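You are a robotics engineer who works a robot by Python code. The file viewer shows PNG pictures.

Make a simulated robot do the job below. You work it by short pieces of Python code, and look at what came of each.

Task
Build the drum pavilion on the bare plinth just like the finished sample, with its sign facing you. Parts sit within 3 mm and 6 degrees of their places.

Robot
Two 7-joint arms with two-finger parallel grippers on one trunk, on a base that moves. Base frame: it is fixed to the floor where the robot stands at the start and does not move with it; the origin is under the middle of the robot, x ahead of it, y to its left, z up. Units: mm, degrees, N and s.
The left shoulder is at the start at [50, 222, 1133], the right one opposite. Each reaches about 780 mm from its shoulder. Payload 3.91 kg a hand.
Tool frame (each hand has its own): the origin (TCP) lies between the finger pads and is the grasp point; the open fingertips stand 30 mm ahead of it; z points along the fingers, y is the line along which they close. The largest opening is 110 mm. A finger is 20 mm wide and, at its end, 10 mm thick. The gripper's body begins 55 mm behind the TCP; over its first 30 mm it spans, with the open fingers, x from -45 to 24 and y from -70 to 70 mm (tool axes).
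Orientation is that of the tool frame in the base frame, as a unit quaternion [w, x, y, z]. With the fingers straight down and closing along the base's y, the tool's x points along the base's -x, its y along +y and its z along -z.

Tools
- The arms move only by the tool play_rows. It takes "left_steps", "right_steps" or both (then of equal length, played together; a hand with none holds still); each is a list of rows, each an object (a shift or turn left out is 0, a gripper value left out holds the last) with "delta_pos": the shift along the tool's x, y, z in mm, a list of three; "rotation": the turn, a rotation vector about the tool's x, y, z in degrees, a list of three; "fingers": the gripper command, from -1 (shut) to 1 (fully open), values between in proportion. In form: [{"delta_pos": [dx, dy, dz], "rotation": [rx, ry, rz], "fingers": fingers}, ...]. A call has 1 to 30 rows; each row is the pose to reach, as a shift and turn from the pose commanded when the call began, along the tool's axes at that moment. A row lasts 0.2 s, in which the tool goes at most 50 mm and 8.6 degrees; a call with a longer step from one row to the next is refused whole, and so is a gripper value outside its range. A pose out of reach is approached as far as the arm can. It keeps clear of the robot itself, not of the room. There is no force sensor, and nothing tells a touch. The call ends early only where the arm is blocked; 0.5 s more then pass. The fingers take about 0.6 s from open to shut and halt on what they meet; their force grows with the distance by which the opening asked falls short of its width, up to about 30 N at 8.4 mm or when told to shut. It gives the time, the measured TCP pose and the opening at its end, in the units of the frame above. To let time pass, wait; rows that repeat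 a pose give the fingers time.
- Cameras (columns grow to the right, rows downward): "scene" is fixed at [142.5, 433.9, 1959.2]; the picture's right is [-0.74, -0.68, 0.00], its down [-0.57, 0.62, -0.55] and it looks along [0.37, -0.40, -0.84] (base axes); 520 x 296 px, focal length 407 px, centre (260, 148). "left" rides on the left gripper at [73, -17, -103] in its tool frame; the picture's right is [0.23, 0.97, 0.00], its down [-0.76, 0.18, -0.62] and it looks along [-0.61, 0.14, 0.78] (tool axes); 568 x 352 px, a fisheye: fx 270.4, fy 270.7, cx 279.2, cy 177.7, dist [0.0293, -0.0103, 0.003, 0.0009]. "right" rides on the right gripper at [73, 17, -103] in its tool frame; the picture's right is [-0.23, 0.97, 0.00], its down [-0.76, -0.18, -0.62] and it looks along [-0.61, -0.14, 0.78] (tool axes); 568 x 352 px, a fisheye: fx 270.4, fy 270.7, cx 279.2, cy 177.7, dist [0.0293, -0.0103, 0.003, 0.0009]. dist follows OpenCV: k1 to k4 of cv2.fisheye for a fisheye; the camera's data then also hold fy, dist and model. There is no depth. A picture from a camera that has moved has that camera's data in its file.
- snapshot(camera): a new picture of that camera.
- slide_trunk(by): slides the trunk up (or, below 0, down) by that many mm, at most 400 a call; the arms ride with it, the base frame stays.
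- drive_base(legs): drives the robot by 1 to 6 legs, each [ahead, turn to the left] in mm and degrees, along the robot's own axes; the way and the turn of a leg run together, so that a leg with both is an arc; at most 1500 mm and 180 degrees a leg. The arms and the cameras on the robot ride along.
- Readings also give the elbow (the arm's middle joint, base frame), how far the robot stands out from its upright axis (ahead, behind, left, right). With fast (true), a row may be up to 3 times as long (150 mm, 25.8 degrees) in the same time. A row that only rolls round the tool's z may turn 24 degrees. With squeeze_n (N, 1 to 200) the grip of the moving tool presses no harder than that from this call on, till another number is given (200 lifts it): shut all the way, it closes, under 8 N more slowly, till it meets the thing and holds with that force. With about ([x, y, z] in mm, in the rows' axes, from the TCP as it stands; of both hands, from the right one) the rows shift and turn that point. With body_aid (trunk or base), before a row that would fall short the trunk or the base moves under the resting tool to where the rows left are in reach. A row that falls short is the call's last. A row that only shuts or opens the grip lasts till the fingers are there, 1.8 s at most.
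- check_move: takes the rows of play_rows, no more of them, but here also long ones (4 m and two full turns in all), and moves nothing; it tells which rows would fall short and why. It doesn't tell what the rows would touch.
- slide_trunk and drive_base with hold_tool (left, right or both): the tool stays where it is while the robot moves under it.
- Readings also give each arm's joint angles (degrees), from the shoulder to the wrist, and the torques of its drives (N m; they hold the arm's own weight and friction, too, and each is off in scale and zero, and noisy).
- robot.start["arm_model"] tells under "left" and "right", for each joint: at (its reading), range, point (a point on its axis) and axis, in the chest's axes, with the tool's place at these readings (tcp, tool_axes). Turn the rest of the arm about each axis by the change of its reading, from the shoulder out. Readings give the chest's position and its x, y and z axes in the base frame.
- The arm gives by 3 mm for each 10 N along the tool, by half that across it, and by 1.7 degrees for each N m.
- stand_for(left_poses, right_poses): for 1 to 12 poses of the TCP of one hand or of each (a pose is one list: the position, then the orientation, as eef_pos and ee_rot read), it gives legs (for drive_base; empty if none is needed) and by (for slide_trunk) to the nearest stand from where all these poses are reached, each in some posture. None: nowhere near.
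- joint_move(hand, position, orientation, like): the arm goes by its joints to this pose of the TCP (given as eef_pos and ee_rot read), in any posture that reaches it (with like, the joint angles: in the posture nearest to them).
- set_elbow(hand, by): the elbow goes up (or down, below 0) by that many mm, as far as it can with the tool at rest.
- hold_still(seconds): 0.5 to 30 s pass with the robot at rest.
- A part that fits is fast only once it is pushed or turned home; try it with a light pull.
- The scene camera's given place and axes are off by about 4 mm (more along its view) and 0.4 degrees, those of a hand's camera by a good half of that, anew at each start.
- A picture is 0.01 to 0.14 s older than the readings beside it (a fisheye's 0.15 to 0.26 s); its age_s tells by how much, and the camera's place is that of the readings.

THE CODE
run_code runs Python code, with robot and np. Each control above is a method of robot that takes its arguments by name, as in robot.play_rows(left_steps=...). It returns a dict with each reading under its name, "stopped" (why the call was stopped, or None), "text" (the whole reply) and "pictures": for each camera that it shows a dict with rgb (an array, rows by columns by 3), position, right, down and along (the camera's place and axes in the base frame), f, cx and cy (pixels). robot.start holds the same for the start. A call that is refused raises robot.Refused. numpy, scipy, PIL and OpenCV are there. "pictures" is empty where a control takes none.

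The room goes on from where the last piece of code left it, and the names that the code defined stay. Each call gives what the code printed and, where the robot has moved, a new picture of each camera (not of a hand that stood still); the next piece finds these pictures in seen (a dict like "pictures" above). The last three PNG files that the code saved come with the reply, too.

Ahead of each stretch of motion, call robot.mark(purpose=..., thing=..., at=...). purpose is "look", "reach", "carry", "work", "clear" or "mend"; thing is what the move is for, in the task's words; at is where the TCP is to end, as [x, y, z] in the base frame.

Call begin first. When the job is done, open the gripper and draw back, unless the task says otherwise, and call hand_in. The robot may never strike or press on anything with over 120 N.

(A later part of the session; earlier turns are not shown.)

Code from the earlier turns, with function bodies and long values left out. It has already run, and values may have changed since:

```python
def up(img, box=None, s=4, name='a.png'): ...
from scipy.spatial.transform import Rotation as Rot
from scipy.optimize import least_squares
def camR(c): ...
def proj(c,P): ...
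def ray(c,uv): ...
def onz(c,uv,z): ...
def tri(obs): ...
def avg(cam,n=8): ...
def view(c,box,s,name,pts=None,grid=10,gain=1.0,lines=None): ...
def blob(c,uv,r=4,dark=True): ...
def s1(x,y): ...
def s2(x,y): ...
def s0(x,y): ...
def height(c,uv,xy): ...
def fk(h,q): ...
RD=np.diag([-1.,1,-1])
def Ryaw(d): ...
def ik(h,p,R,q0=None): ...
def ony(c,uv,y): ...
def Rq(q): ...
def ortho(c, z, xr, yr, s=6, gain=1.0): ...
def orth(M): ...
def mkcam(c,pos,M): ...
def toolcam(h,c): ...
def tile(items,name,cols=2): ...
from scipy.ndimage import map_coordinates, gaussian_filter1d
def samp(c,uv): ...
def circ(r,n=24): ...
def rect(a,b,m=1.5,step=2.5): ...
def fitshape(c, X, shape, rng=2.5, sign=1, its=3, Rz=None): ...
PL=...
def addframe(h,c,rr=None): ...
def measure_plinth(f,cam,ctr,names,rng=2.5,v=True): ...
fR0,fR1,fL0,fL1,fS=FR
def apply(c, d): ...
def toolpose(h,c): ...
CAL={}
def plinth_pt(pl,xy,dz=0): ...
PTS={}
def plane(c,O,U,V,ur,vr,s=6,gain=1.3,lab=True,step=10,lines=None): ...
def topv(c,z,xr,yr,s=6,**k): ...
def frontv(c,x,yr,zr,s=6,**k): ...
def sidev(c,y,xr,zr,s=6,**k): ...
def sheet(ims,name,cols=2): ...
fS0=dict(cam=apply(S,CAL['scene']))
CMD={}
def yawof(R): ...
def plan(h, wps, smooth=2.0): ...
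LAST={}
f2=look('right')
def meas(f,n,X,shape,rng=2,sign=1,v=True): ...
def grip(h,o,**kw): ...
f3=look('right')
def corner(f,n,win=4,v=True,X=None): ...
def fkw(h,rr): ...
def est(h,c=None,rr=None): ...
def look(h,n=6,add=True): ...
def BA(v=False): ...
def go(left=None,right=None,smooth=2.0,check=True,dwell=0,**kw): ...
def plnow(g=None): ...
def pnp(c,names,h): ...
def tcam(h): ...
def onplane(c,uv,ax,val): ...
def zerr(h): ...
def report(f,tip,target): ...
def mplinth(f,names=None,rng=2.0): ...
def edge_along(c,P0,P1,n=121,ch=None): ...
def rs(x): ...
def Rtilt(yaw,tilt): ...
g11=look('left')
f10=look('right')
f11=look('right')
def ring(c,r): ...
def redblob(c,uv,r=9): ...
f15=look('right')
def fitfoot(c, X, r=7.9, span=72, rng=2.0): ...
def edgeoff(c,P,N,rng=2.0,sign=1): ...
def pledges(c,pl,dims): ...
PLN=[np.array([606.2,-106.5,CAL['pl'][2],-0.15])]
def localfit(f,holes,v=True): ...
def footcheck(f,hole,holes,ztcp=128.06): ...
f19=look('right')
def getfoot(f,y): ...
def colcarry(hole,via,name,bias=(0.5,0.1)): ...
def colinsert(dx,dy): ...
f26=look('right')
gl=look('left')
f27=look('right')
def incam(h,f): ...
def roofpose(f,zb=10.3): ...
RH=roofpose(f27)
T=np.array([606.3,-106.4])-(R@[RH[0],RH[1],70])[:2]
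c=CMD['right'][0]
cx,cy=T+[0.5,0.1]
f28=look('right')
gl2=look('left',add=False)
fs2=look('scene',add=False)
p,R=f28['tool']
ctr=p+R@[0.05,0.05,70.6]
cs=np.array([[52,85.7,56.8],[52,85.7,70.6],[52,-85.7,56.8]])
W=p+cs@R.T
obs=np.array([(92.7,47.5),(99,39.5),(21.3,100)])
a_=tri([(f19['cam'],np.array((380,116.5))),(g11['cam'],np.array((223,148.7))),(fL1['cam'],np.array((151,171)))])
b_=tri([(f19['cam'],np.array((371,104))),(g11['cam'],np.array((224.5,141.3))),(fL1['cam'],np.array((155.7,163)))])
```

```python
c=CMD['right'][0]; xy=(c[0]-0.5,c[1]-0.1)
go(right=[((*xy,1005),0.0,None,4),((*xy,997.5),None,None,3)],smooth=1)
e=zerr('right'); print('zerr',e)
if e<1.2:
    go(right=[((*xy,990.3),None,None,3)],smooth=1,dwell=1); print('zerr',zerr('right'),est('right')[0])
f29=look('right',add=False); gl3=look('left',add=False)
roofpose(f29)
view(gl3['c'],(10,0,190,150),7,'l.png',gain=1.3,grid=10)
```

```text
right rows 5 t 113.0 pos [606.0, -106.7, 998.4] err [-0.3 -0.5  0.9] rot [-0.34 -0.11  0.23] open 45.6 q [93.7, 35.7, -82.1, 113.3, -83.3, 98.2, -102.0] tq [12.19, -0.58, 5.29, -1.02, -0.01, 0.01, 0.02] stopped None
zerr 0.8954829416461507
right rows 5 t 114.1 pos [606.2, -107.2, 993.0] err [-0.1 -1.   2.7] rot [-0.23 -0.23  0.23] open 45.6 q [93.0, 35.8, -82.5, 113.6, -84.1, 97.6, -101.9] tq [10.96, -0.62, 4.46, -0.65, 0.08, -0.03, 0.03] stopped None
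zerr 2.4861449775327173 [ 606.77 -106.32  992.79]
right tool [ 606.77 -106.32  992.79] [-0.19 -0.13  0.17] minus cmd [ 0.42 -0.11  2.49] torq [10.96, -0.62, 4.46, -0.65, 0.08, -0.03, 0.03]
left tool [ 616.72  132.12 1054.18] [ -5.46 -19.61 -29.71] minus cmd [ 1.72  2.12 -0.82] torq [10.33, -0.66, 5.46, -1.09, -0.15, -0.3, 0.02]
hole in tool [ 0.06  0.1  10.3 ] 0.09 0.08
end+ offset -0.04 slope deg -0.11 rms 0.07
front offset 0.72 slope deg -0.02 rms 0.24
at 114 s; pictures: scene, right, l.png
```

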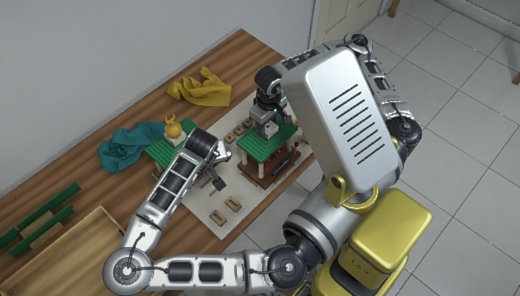

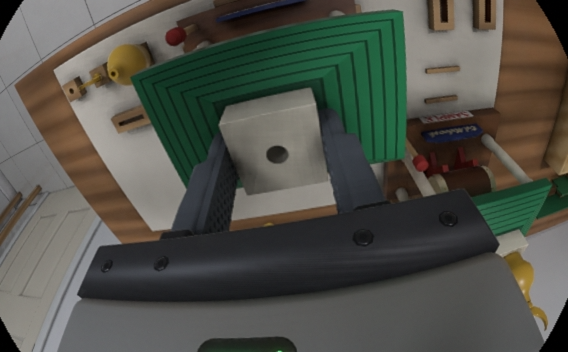

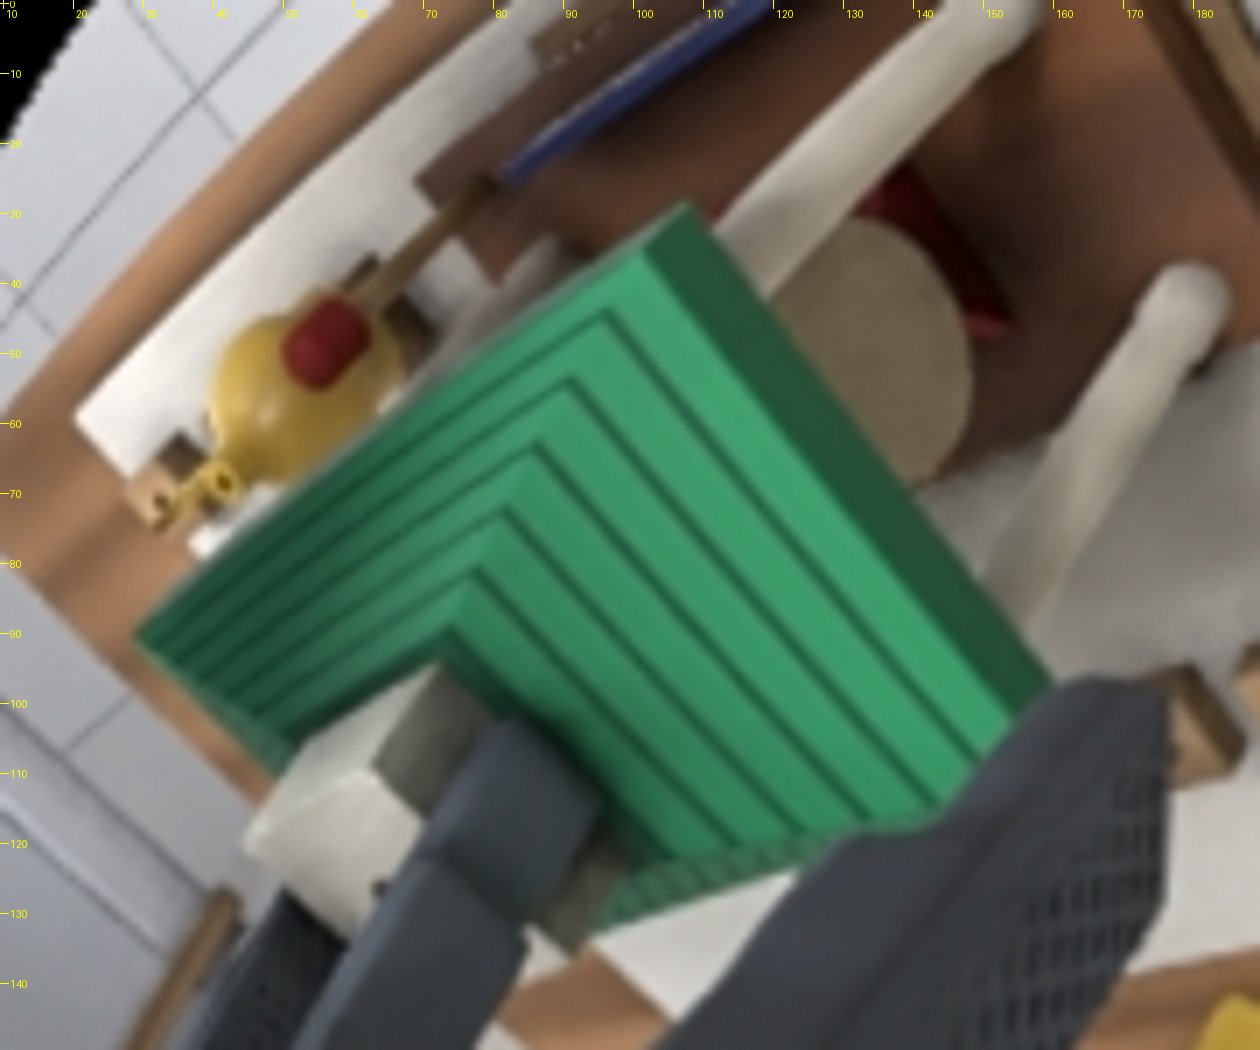

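```python
print('my eave top FL',tri([(gl['cam'],np.array((101.3,35.7))),(f29['cam'],np.array((402.2,11.5)))]))
def facing(f,ctr,ur,zr,s,**k):
    c=f['cam']; v=np.array(ctr)-c['position'][:2]; v/=np.linalg.norm(v)
    return plane(c,[*ctr,0],[v[1],-v[0],0],[0,0,1],ur,(zr[1],zr[0]),s,**k)
D0=PTS['_dometop']; print(D0)
sheet([facing(f,D0[:2],(-32,32),(780,875),6,gain=1.3) for f in (f26,gl,fL0)]+[facing(f28,(787.5,100.3),(-32,32),(975,1070),6,gain=1.3),facing(fR1,(787.5,100.3),(-32,32),(975,1070),6,gain=1.3)],'a.png',3)
sheet([frontv(f['cam'],555,(-345,-297),(790,845),9,gain=1.3,step=5) for f in (f26,f27,fR0)]+[topv(f['cam'],825,(535,575),(-345,-297),9,gain=1.3,step=5) for f in (f10,f11,f3)],'b.png',3)
```

```text
my eave top FL (array([554.98, -21.3 , 936.51]), [array([0.1, 0.1]), array([-0. , -0.2])])
[ 555.   -261.15  855.13]
at 114 s; pictures: a.png, b.png
```

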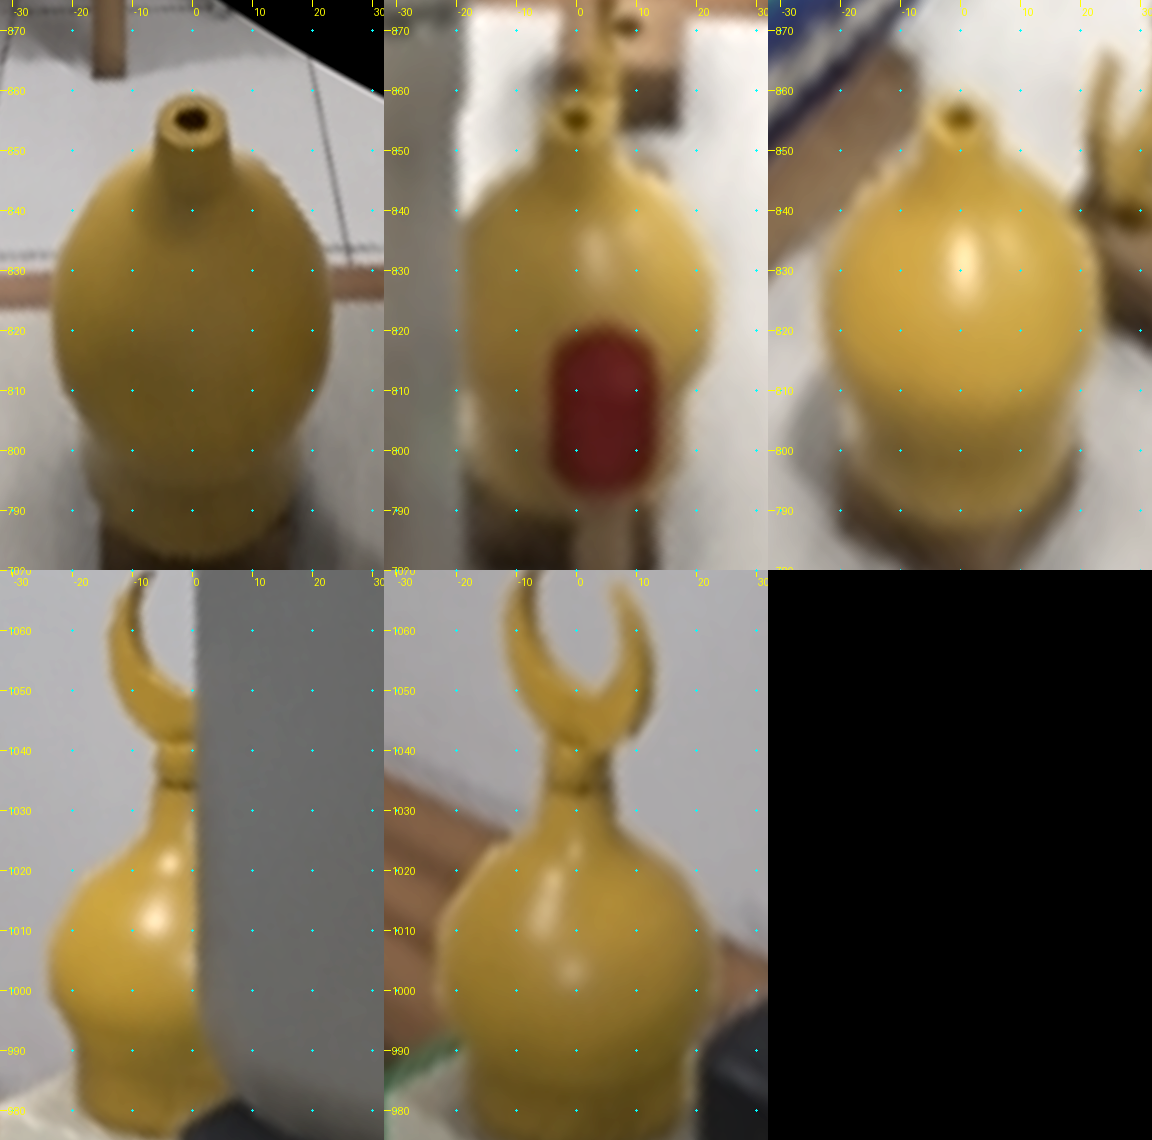

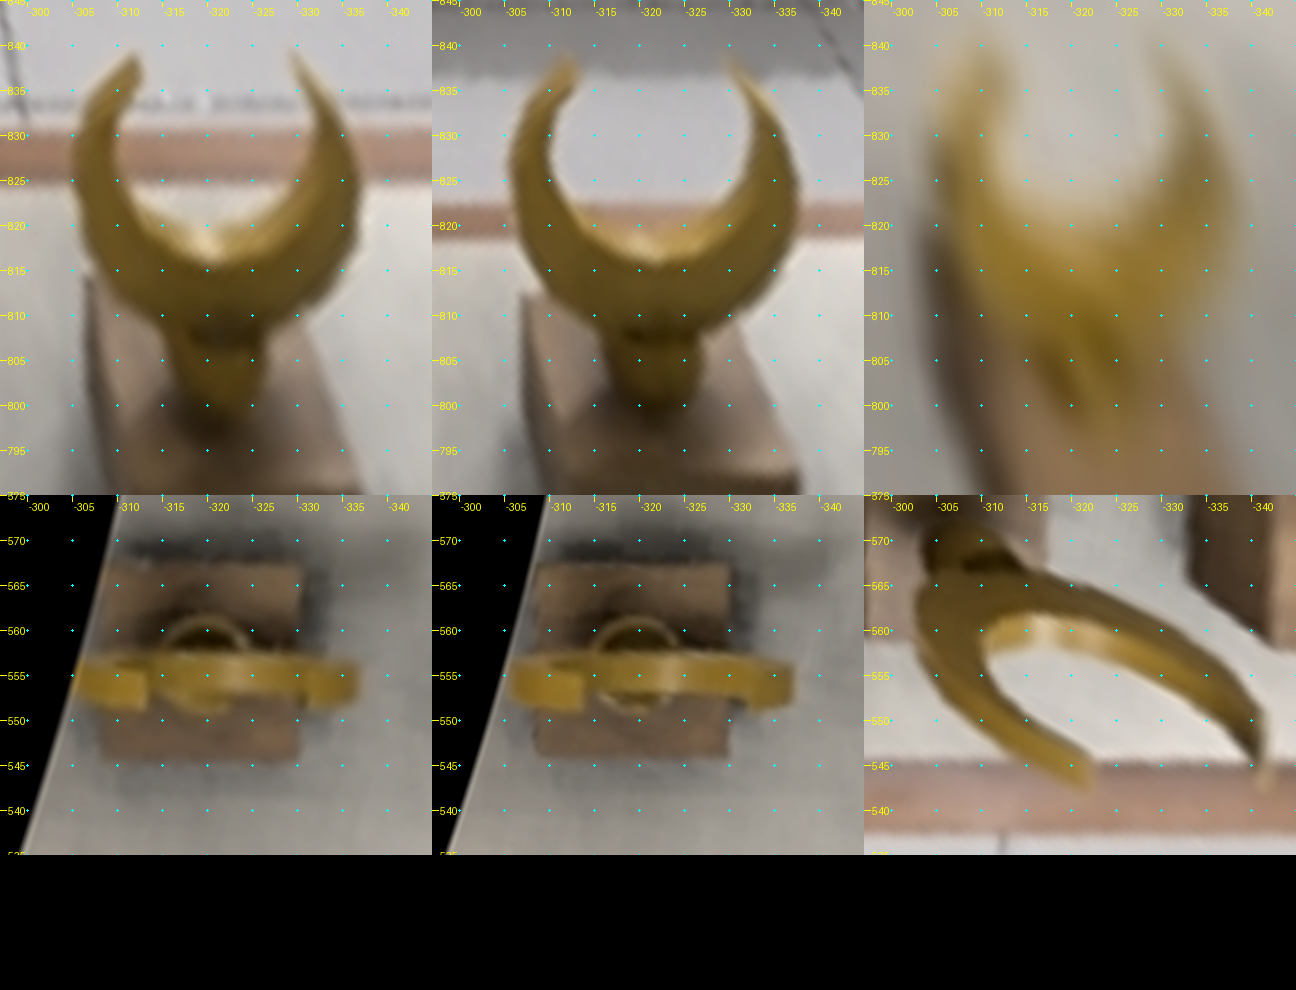

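```python
RDm=Rtilt(-90,-25); zt=RDm[:,2]; DC=np.array([555.0,-261.15,824.5]); GD=DC-18*zt; print(GD,zt)
q0=LAST['r']['right_joint angles']
for p in (GD-80*zt,GD,GD+[0,0,220],np.array([606.5,-106.3,1003.8])-18*zt+[0,0,45],np.array([606.5,-106.3,1003.8])-18*zt):
    q,e=ik('right',p-[226.5,0,1128],RDm,q0); q0=q; print(p,q.round(0),round(e,1),(fk('right',q)[2][3]+[226.5,0,1128]).round(0))
c=CMD['right'][0]
wp=[((c[0],c[1],1025),None,None,20),((595,-150,1045),Rtilt(-15,-4),None,38),((555,-305,1010),Rtilt(-72,-20),None,40),(GD-90*zt,RDm,None,35),(GD-48*zt,None,None,16)]
rows,_,_=plan('right',wp); print(len(rows),robot.check_move(right_steps=rows)['text'])
p0,R0=CMD['right']
def rowto(p,R): return dict(delta_pos=((np.array(p)-p0)@R0).tolist(),rotation=Rot.from_matrix(R0.T@R).as_rotvec(degrees=True).tolist())
PD=np.array([606.5,-106.3,1003.8])-18*zt
print(robot.check_move(right_steps=[rowto((555,-305,1010),Rtilt(-72,-20)),rowto(GD,RDm),rowto(GD+[0,0,220],RDm),rowto(PD+[0,0,45],RDm),rowto(PD,RDm)])['text'])
```

```text
[ 555.   -268.76  840.81] [-0.    0.42 -0.91]
[ 555.   -302.57  913.32] [ 83.  89. -92. 121. -72.  70. -63.] 0.0 [ 303. -519. 1124.]
[ 555.   -268.76  840.81] [ 75.  81. -98. 120. -82.  57. -59.] 0.0 [ 338. -513. 1109.]
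[ 555.   -268.76 1060.81] [100.  82. -78. 121. -59.  90. -46.] 0.0 [ 336. -514. 1142.]
[ 606.5  -113.91 1065.11] [101.  51. -82. 115. -66.  80. -24.] 0.0 [ 474. -442. 1171.]
[ 606.5  -113.91 1020.11] [ 97.  53. -85. 118. -71.  75. -25.] 0.0 [ 472. -446. 1152.]
19 every row is in reach
every row is in reach
at 114 s; pictures: scene
```

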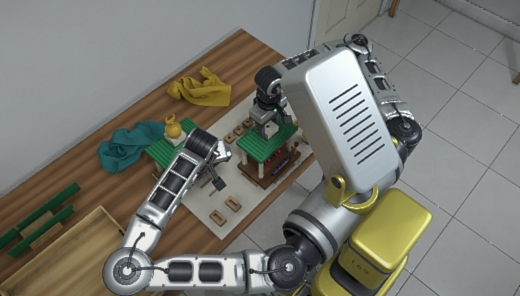

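```python
robot.mark(purpose='clear',thing='roof',at=[606.4,-106.3,1030])
grip('right',62)
robot.mark(purpose='reach',thing='dome',at=GD.tolist())
wp[1]=(wp[1][0],wp[1][1],66,38)
go(right=wp,dwell=2)
f30=look('right'); gl4=look('left',add=False); fs4=look('scene',add=False)
view(f30['c'],(100,0,460,230),3.6,'r.png',gain=1.4,grid=20)
view(gl4['c'],(10,0,190,150),7,'l.png',gain=1.3,grid=10)
```

```text
right grip t 114.7 pos [605.8, -106.1, 991.7] err [-0.5  0.1  1.4] open 62.3 None
right rows 21 t 119.0 pos [556.5, -289.0, 883.9] err [ 1.5  0.  -0.4] rot [ 19.71  19.58 -88.19] open 65.6 q [72.8, 85.8, -87.2, 120.8, -76.1, 64.8, -61.7] tq [6.68, 2.84, 4.7, 0.55, 0.31, -0.13, 0.05] stopped None
right tool [ 555.63 -288.73  883.98] [ 19.68  19.71 -88.19] minus cmd [ 0.63  0.32 -0.33] torq [6.68, 2.84, 4.7, 0.55, 0.31, -0.13, 0.05]
left tool [ 616.3   131.75 1054.33] [ -5.44 -19.61 -29.73] minus cmd [ 1.3   1.75 -0.67] torq [10.51, -1.03, 5.39, -1.17, -0.14, -0.33, 0.03]
at 119 s; pictures: scene, right, r.png, l.png
```

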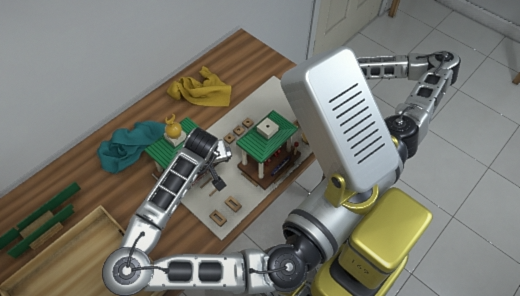

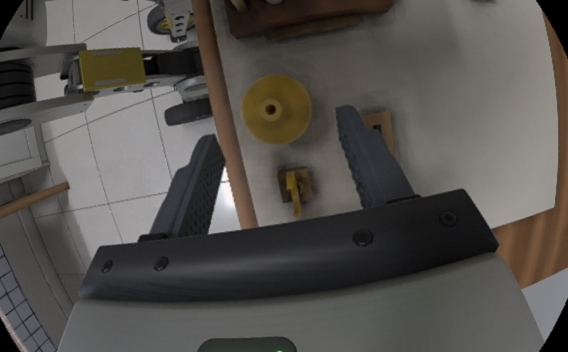

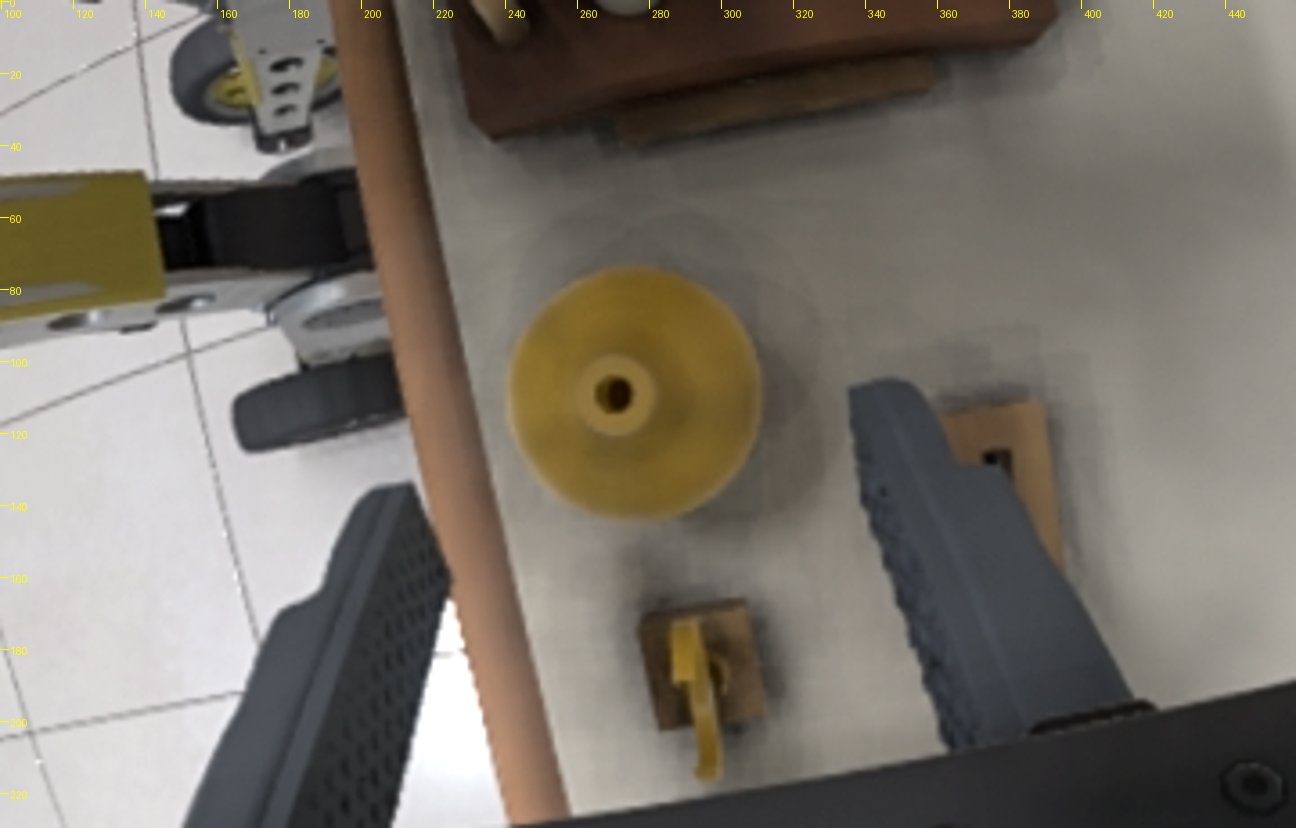

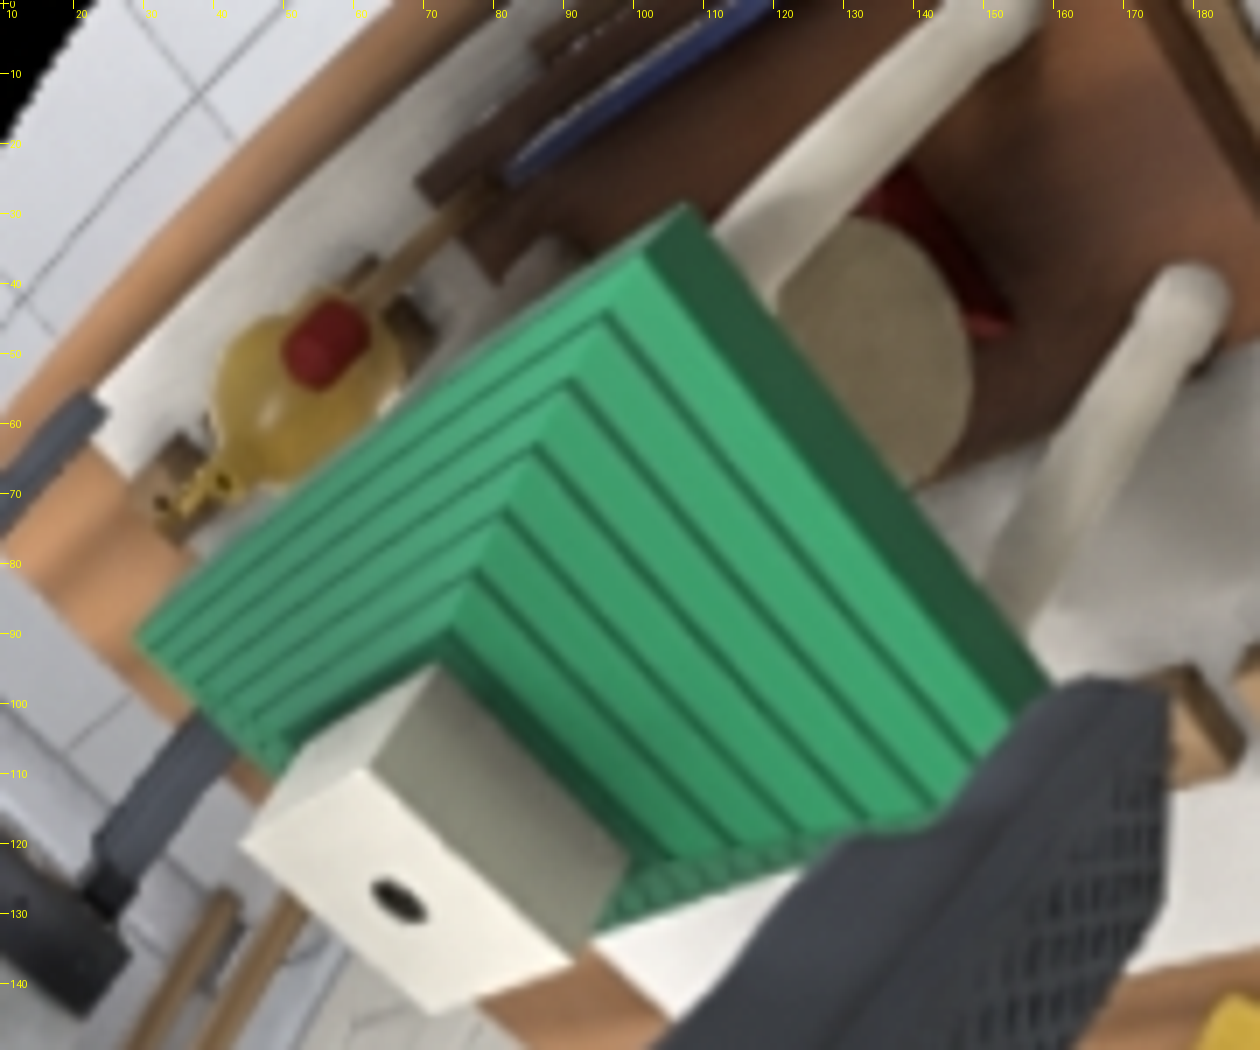

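```python
def fitdome(c,X,ax=(0,0,1),r=23.1,rng=2.0,skip=None):
    # outline of the dome's equator, seen nearly from above; X: guess of its centre
    X=np.array(X,float); ax=np.array(ax,float); e1=np.cross(ax,[0,1,0.]) if abs(ax[1])<.9 else np.cross(ax,[1.,0,0]); e1/=np.linalg.norm(e1); e2=np.cross(ax,e1)
    a=np.arange(60)*np.pi/30; N=np.outer(np.cos(a),e1)+np.outer(np.sin(a),e2); t=np.linspace(-rng,rng,41)
    for it in range(4):
        Q=X+N[:,None]*(r+t)[None,:,None]; I=samp(c,proj(c,Q.reshape(-1,3)).reshape(60,41,2)); y=(I[...,0]-I[...,2])
        G=gaussian_filter1d(-np.gradient(y,axis=1),2,axis=1); m=G.max(1); W=np.clip(G-.6*m[:,None],0,None); d=(W*t).sum(1)/(W.sum(1)+1e-9); ok=m>.4*np.median(m)
        A=np.c_[np.cos(a),np.sin(a),np.ones(60)][ok]; s=least_squares(lambda x:A@x-d[ok],np.zeros(3),loss='soft_l1',f_scale=.15); X+=s.x[0]*e1+s.x[1]*e2
    return X,round(s.x[2],2),round(float(np.median(np.abs(s.fun))),2)
meas(f30,'_dometop',PTS['_dometop'],circ(2.8),1.5); print(fitdome(f30['cam'],DC))
BA(); print(f30['tool'][0],f30['tool'][0]-CMD['right'][0],PTS['_dometop'],fitdome(f30['cam'],DC))
go(right=[(GD+[-0.3,-0.1,0],None,58,14)],smooth=1.5)
grip('right',0)
f31=look('right')
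view(f31['c'],(160,40,400,230),5,'r.png',gain=1.4,grid=10)
```

```text
right _dometop [ 554.58 -261.34  855.13] 0.08 0.07
(array([ 554.34, -261.26,  824.5 ]), np.float64(0.68), 0.06)
L [ 3.41  0.6   0.86 -0.26 -0.   -0.33] R [ 0.88 -1.    2.29 -0.23  0.15  0.16] plinth [ 607.57 -106.39  809.18   -0.13] now [ 606.14 -106.15  809.18   -0.52] cost 193.0 664
[ 555.94 -288.59  883.95] [ 0.94  0.45 -0.37] [ 554.94 -261.16  855.09] (array([ 554.69, -261.09,  824.5 ]), np.float64(0.67), 0.06)
right rows 5 t 120.4 pos [555.2, -268.5, 841.8] err [0.5 0.4 1. ] rot [ 19.71  19.71 -88.18] open 58.7 q [67.8, 81.3, -90.2, 119.9, -81.9, 57.7, -59.1] tq [6.12, 3.34, 4.28, 1.07, 0.2, -0.32, 0.05] stopped None
right grip t 121.4 pos [555.0, -268.6, 841.5] err [0.3 0.3 0.7] open 45.6 None
right tool [ 555.16 -269.3   841.46] [ 19.73  19.69 -88.24] minus cmd [ 0.46 -0.45  0.64] torq [6.52, 2.81, 4.48, 0.96, 0.3, -0.22, 0.05]
at 121 s; pictures: scene, right, r.png
```

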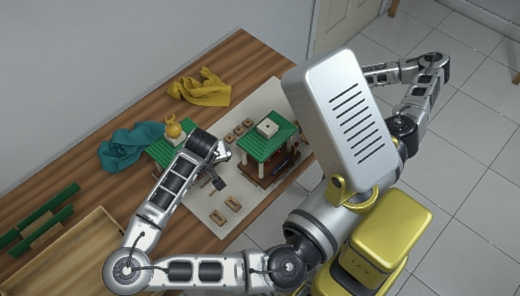

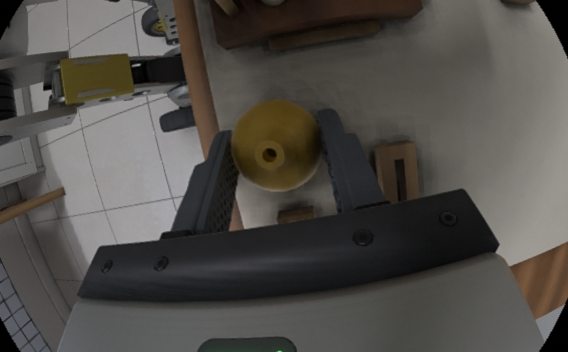

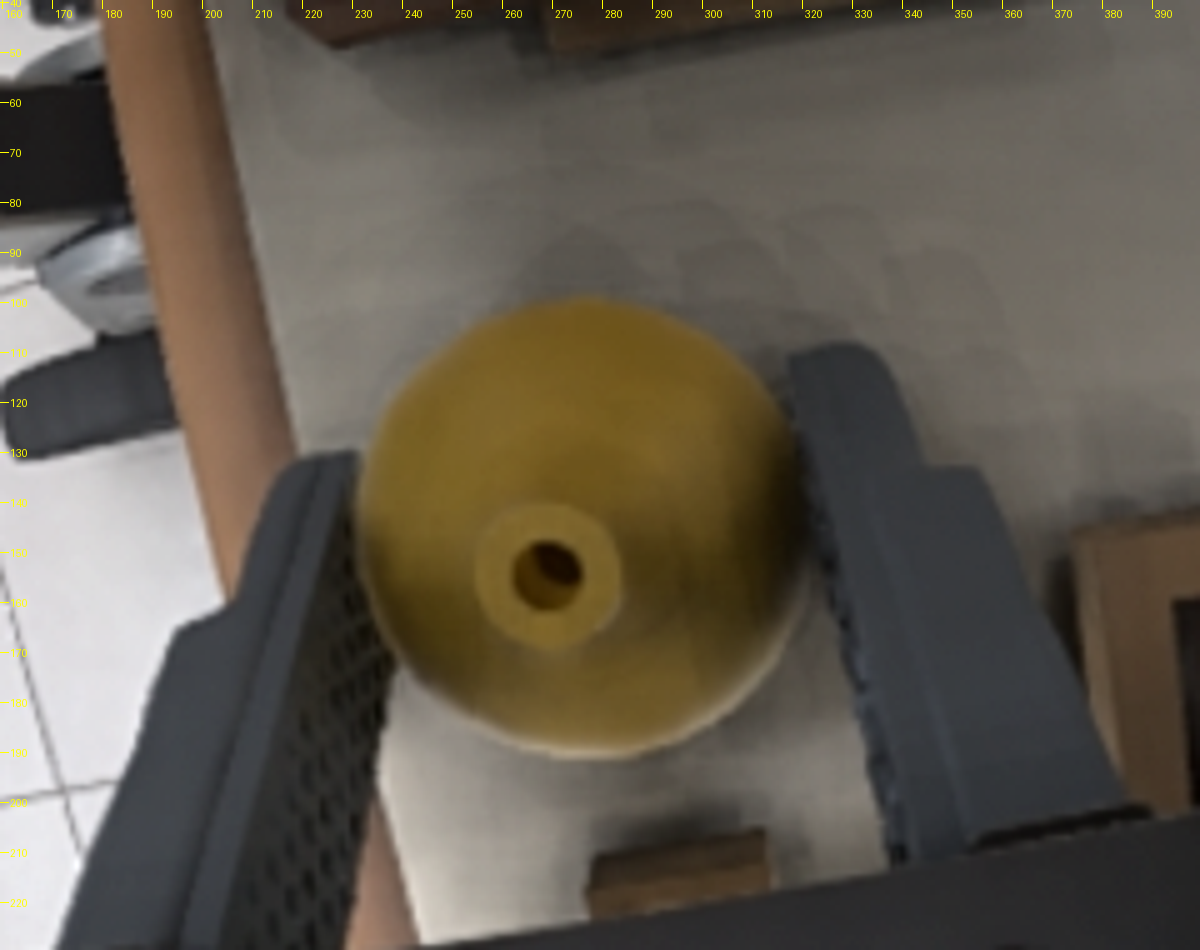

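```python
def domepose(f,zc):
    p,R=f['tool']; c0=p+R@[0,0,18.5]; c0[2]=zc
    C,g,e=fitdome(f['cam'],c0,r=23.7); T,g2,e2=fitshape(f['cam'],C+[0,0,30.6],circ(2.85),rng=1.2,its=4)
    tip=C+(C-T)*37.7/30.6; print('centre',C,g,e,'top',T,round(g2,2),round(e2,2),'tip',tip,'| in tool',R.T@(C-p),R.T@(T-p)); return C,T,tip
C,T_,tip=domepose(f31,824.5); p,R=f31['tool']; DZ=p[2]-824.5; off=tip-p
gl4['cam']=gl['cam']; HL=fitshape(gl['cam']|{'rgb':gl4['c']['rgb'],'_f':gl4['c']['rgb'].astype(np.float32)},(606.6,-106.3,982.2),circ(5.2),rng=3,its=4); print('hole from left',HL)
print('hole tri',tri([(gl['cam'],blob(gl4['c'],(66.5,128.4),5)),(apply(fs4['c'],CAL['scene']),blob(fs4['c'],(267,124.3),3))]))
HB=np.array([606.6,-106.3,982.2]); TT=HB-off; print(TT)
robot.mark(purpose='carry',thing='dome',at=[TT[0],TT[1],1020.8])
c=CMD['right'][0]; cx,cy=TT[:2]+[0,0.1]
go(right=[((c[0],c[1],868),None,None,14),((c[0],c[1]-6,1020),None,None,40),((565,-245,1068),None,None,35),((cx,cy,1070),None,None,38),((cx,cy,1050),None,None,12),((cx,cy,1040.5),None,None,6)],dwell=2)
f32=look('right'); gl5=look('left',add=False)
view(f32['c'],(100,0,460,230),3.6,'r.png',gain=1.2,grid=20)
view(gl5['c'],(10,80,120,190),10,'l.png',gain=1.1,grid=10)
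```

```text
centre [ 554.68 -261.57  824.5 ] 0.37 0.15 top [ 555.1  -261.16  855.1 ] 0.04 0.04 tip [ 554.16 -262.08  786.8 ] | in tool [-0.2  -0.47 18.64] [13.17 -0.02 -8.89]
hole from left (array([ 606.45, -105.57,  982.2 ]), np.float64(-0.1995120823385835), np.float64(0.14600999727559932))
hole tri (array([ 606.47, -105.84,  982.08]), [array([0., 0.]), array([0., 0.])])
[ 607.6  -113.52 1036.86]
right rows 19 t 125.3 pos [608.0, -114.0, 1040.3] err [ 0.4 -0.6 -0.2] rot [ 19.73  19.73 -88.26] open 45.6 q [96.1, 51.5, -79.8, 116.1, -69.6, 78.7, -24.2] tq [10.63, -0.06, 5.02, -1.28, 0.16, -0.39, 0.05] stopped None
right tool [ 607.89 -114.06 1040.96] [ 19.74  19.73 -88.25] minus cmd [ 0.29 -0.64  0.46] torq [10.63, -0.06, 5.02, -1.28, 0.16, -0.39, 0.05]
left tool [ 616.51  131.95 1054.29] [ -5.46 -19.6  -29.69] minus cmd [ 1.51  1.95 -0.71] torq [10.57, -1.04, 5.32, -1.2, -0.17, -0.29, -0.01]
at 125 s; pictures: scene, right, r.png, l.png
```

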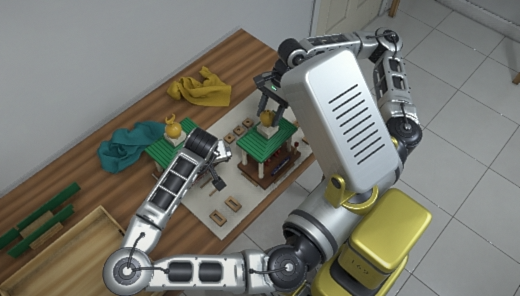

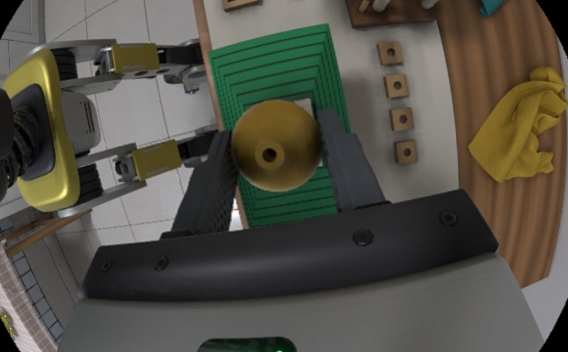

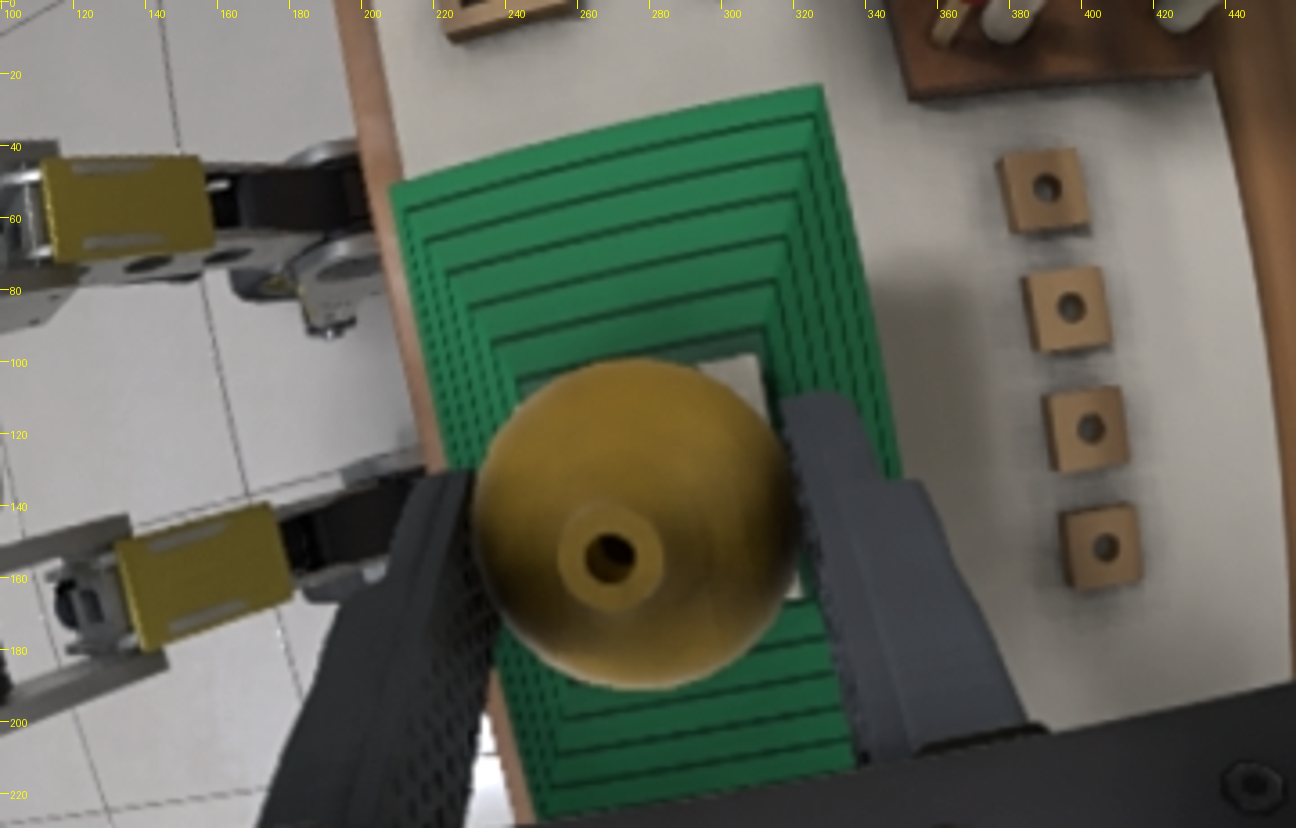

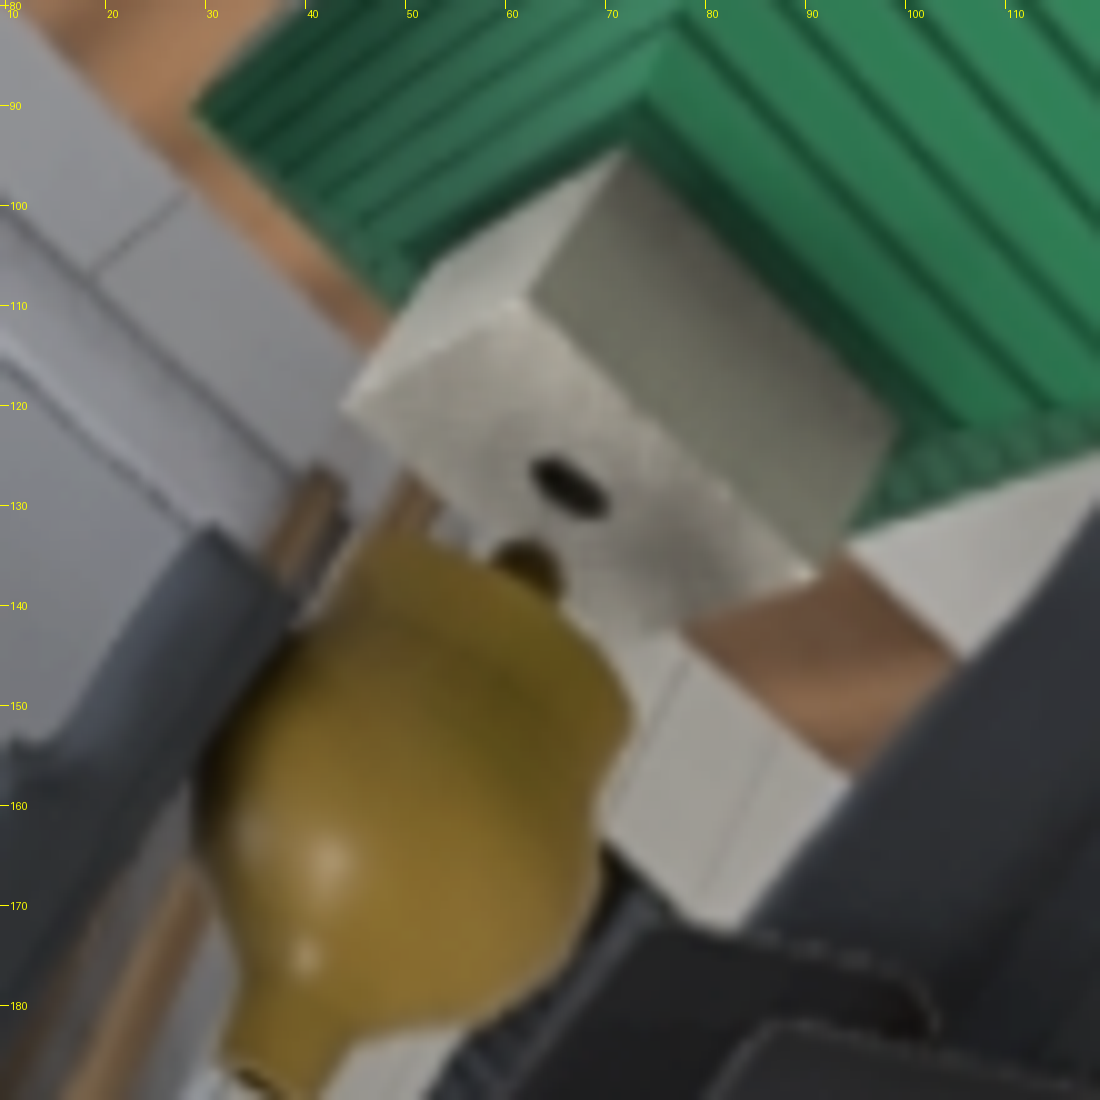

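```python
def greenedge(c,P,N,rng=2.5):
    t=np.linspace(-rng,rng,41); Q=P[:,None]+np.array(N,float)*t[None,:,None]; I=samp(c,proj(c,Q.reshape(-1,3)).reshape(len(P),41,2))
    G=gaussian_filter1d(np.gradient(I[...,0],axis=1),2,axis=1); W=np.clip(G-.6*G.max(1,keepdims=True),0,None); return (W*t).sum(1)/(W.sum(1)+1e-9)
c=f32['cam']; ze=937.3
yy=np.linspace(-75,-25,12); xx=np.linspace(560,653,20)
dF=greenedge(c,np.c_[np.full(12,606.5-52),yy,np.full(12,ze)],(-1,0,0)); dB=greenedge(c,np.c_[np.full(12,606.5+52),yy,np.full(12,ze)],(1,0,0)); dL=greenedge(c,np.c_[xx,np.full(20,-106.3+85.2),np.full(20,ze)],(0,1,0))
print(np.median(dF),np.median(dB),np.median(dL),np.polyfit(xx-606.5,dL,1))
p,R=f32['tool']; C,T_,tip=domepose(f32,p[2]-DZ)
gl5['cam']=gl['cam']|{'rgb':gl5['c']['rgb']}; gl5['cam'].pop('_f',None)
sheet([topv(c,982.2,(575,640),(-138,-74),9,gain=1.3,step=5,lines=[[(-106.3+23,606.5-23),(-106.3+23,606.5+23),(-106.3-23,606.5+23),(-106.3-23,606.5-23),(-106.3+23,606.5-23)]]),facing(gl5,(606.5,-105.9),(-30,30),(970,1035),9,gain=1.3,step=5)],'a.png',2)
```

```text
-0.4873224502224389 1.1590661461849157 -0.6478117907562423 [ 0.   -0.64]
centre [ 607.3  -106.4  1024.01] 0.58 0.09 top [ 607.85 -105.92 1054.61] 0.03 0.04 tip [ 606.61 -106.99  986.31] | in tool [-0.28 -0.58 18.61] [13.17  0.   -8.89]
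at 125 s; pictures: a.png
```

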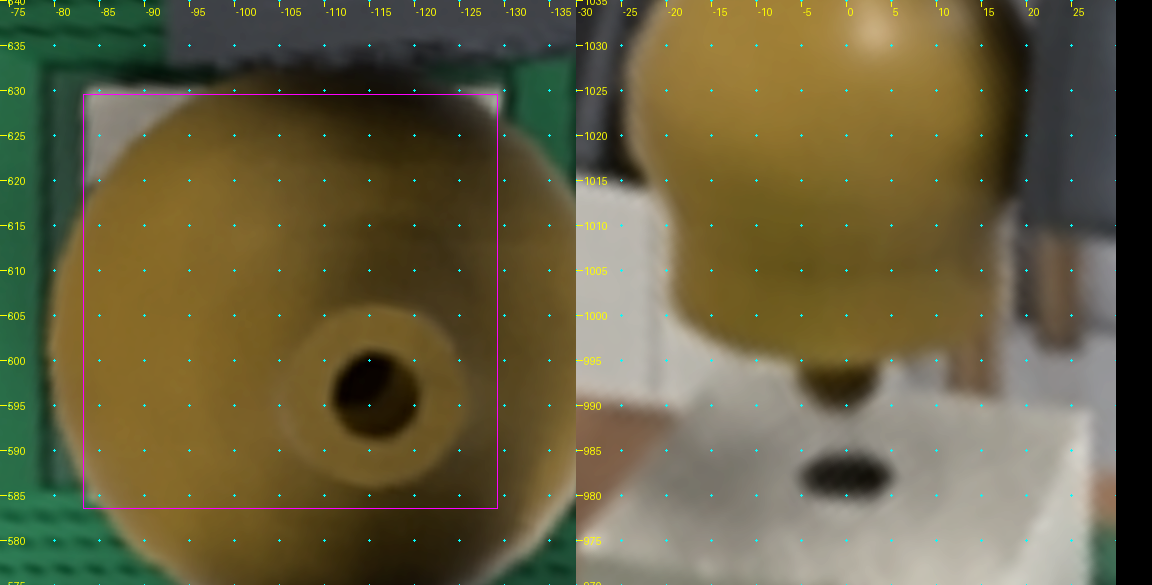

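```python
c=CMD['right'][0]; xy=(c[0]-0.6,c[1]-0.3)
go(right=[((*xy,1036),None,None,4),((*xy,1027.5),None,None,3.5)],smooth=1)
e=zerr('right'); print('zerr',e)
if e<1.6:
    go(right=[((*xy,1019),None,None,3.5)],smooth=1,dwell=1); print('zerr',zerr('right'),est('right')[0])
f33=look('right',add=False); gl6=look('left',add=False)
p,R=f33['tool']; domepose(f33,p[2]-DZ)
gl6['cam']=gl['cam']|{'rgb':gl6['c']['rgb']}; gl6['cam'].pop('_f',None)
sheet([facing(gl6,(606.5,-105.9),(-35,35),(965,1045),9,gain=1.3,step=5)],'a.png',1)
```

```text
right rows 5 t 126.6 pos [607.6, -113.9, 1028.7] err [ 0.6 -0.2  1.2] rot [ 19.72  19.85 -88.25] open 45.6 q [94.6, 52.0, -80.5, 117.1, -71.1, 77.3, -24.4] tq [10.37, 0.11, 4.91, -0.73, 0.09, -0.49, 0.04] stopped None
zerr 0.7295332238970786
right rows 5 t 127.6 pos [607.4, -115.0, 1020.9] err [ 0.4 -1.3  1.9] rot [ 19.85  19.72 -88.25] open 45.6 q [93.6, 52.2, -81.0, 117.5, -72.2, 76.5, -24.5] tq [9.31, -0.48, 4.24, -0.63, -0.04, -0.35, 0.09] stopped None
zerr 1.2779794430836091 [ 606.48 -114.69 1020.28]
right tool [ 606.48 -114.69 1020.28] [ 19.77  19.72 -88.23] minus cmd [-0.52 -0.96  1.28] torq [9.31, -0.48, 4.24, -0.63, -0.04, -0.35, 0.09]
left tool [ 616.27  131.78 1054.41] [ -5.46 -19.61 -29.72] minus cmd [ 1.27  1.78 -0.59] torq [10.38, -1.14, 5.11, -1.4, -0.17, -0.33, 0.03]
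centre [ 605.85 -107.06 1003.32] 0.59 0.08 top [ 606.41 -106.55 1033.92] 0.03 0.04 tip [ 605.17 -107.7   965.62] | in tool [-0.32 -0.62 18.59] [13.17 -0.03 -8.88]
at 128 s; pictures: scene, right, a.png
```

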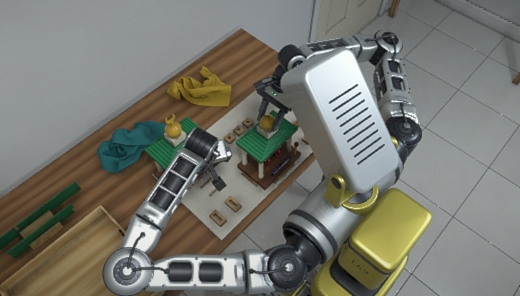

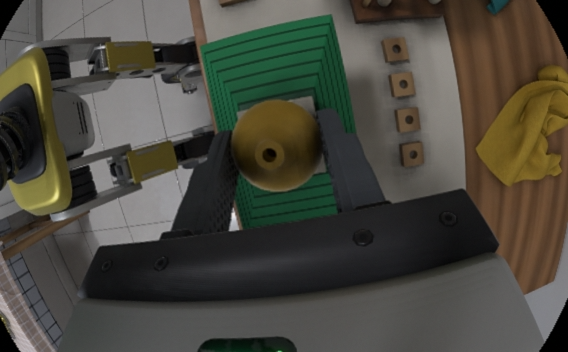

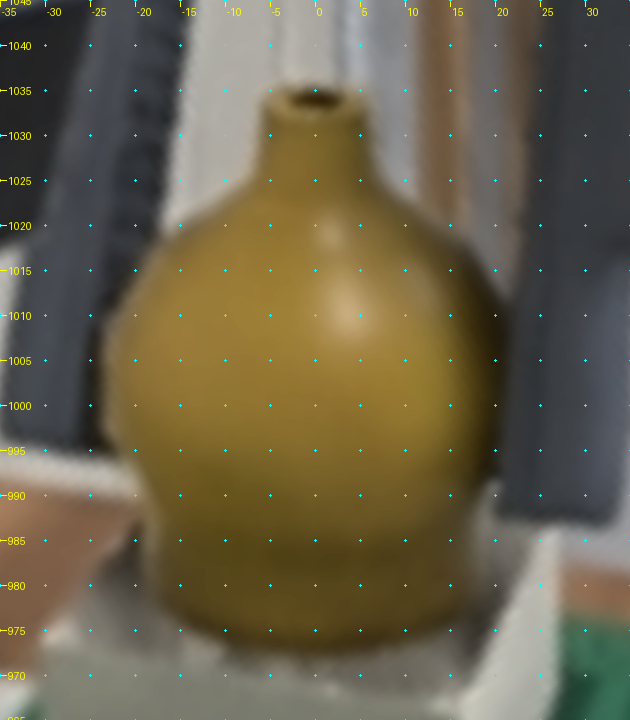

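```python
t1=tri([(fS0['cam'],np.array(s1(345,135))),(fR1['cam'],np.array((527,235.5)))]); t2=tri([(fS0['cam'],np.array(s1(417,100))),(fR1['cam'],np.array((536.5,232)))])
t1b=tri([(fS0['cam'],np.array(s1(345,135))),(fR1['cam'],np.array((536.5,232))),(f28['cam'],np.array((540,314)))]); t2b=tri([(fS0['cam'],np.array(s1(417,100))),(fR1['cam'],np.array((527,235.5)))])
print(t1,t2); print(t1b,t2b)
sheet([frontv(fS0['cam'],787.5,(75,125),(1025,1080),9,gain=1.3,step=5),frontv(fR1['cam'],787.5,(75,125),(1025,1080),9,gain=1.3,step=5),frontv(f28['cam'],787.5,(75,125),(1025,1080),9,gain=1.3,step=5)]+[topv(f30['cam'],z,(535,575),(-345,-297),9,gain=1.5,step=5) for z in (801.4,824)]+[topv(f11['cam'],809,(535,575),(-345,-297),9,gain=1.5,step=5)],'a.png',3)
```

```text
(array([ 798.99,  104.32, 1059.91]), [array([-0.3, -0.9]), array([ 0.4, -2. ])]) (array([ 775.56,   94.63, 1077.46]), [array([0.3, 0.9]), array([-0.4,  2.1])])
(array([ 788.69,  109.64, 1068.72]), [array([0.1, 0.3]), array([-0.2,  0.5]), array([0.1, 0.1])]) (array([ 785.28,   89.44, 1069.02]), [array([-0.1, -0.2]), array([ 0.1, -0.4])])
at 128 s; pictures: a.png
```

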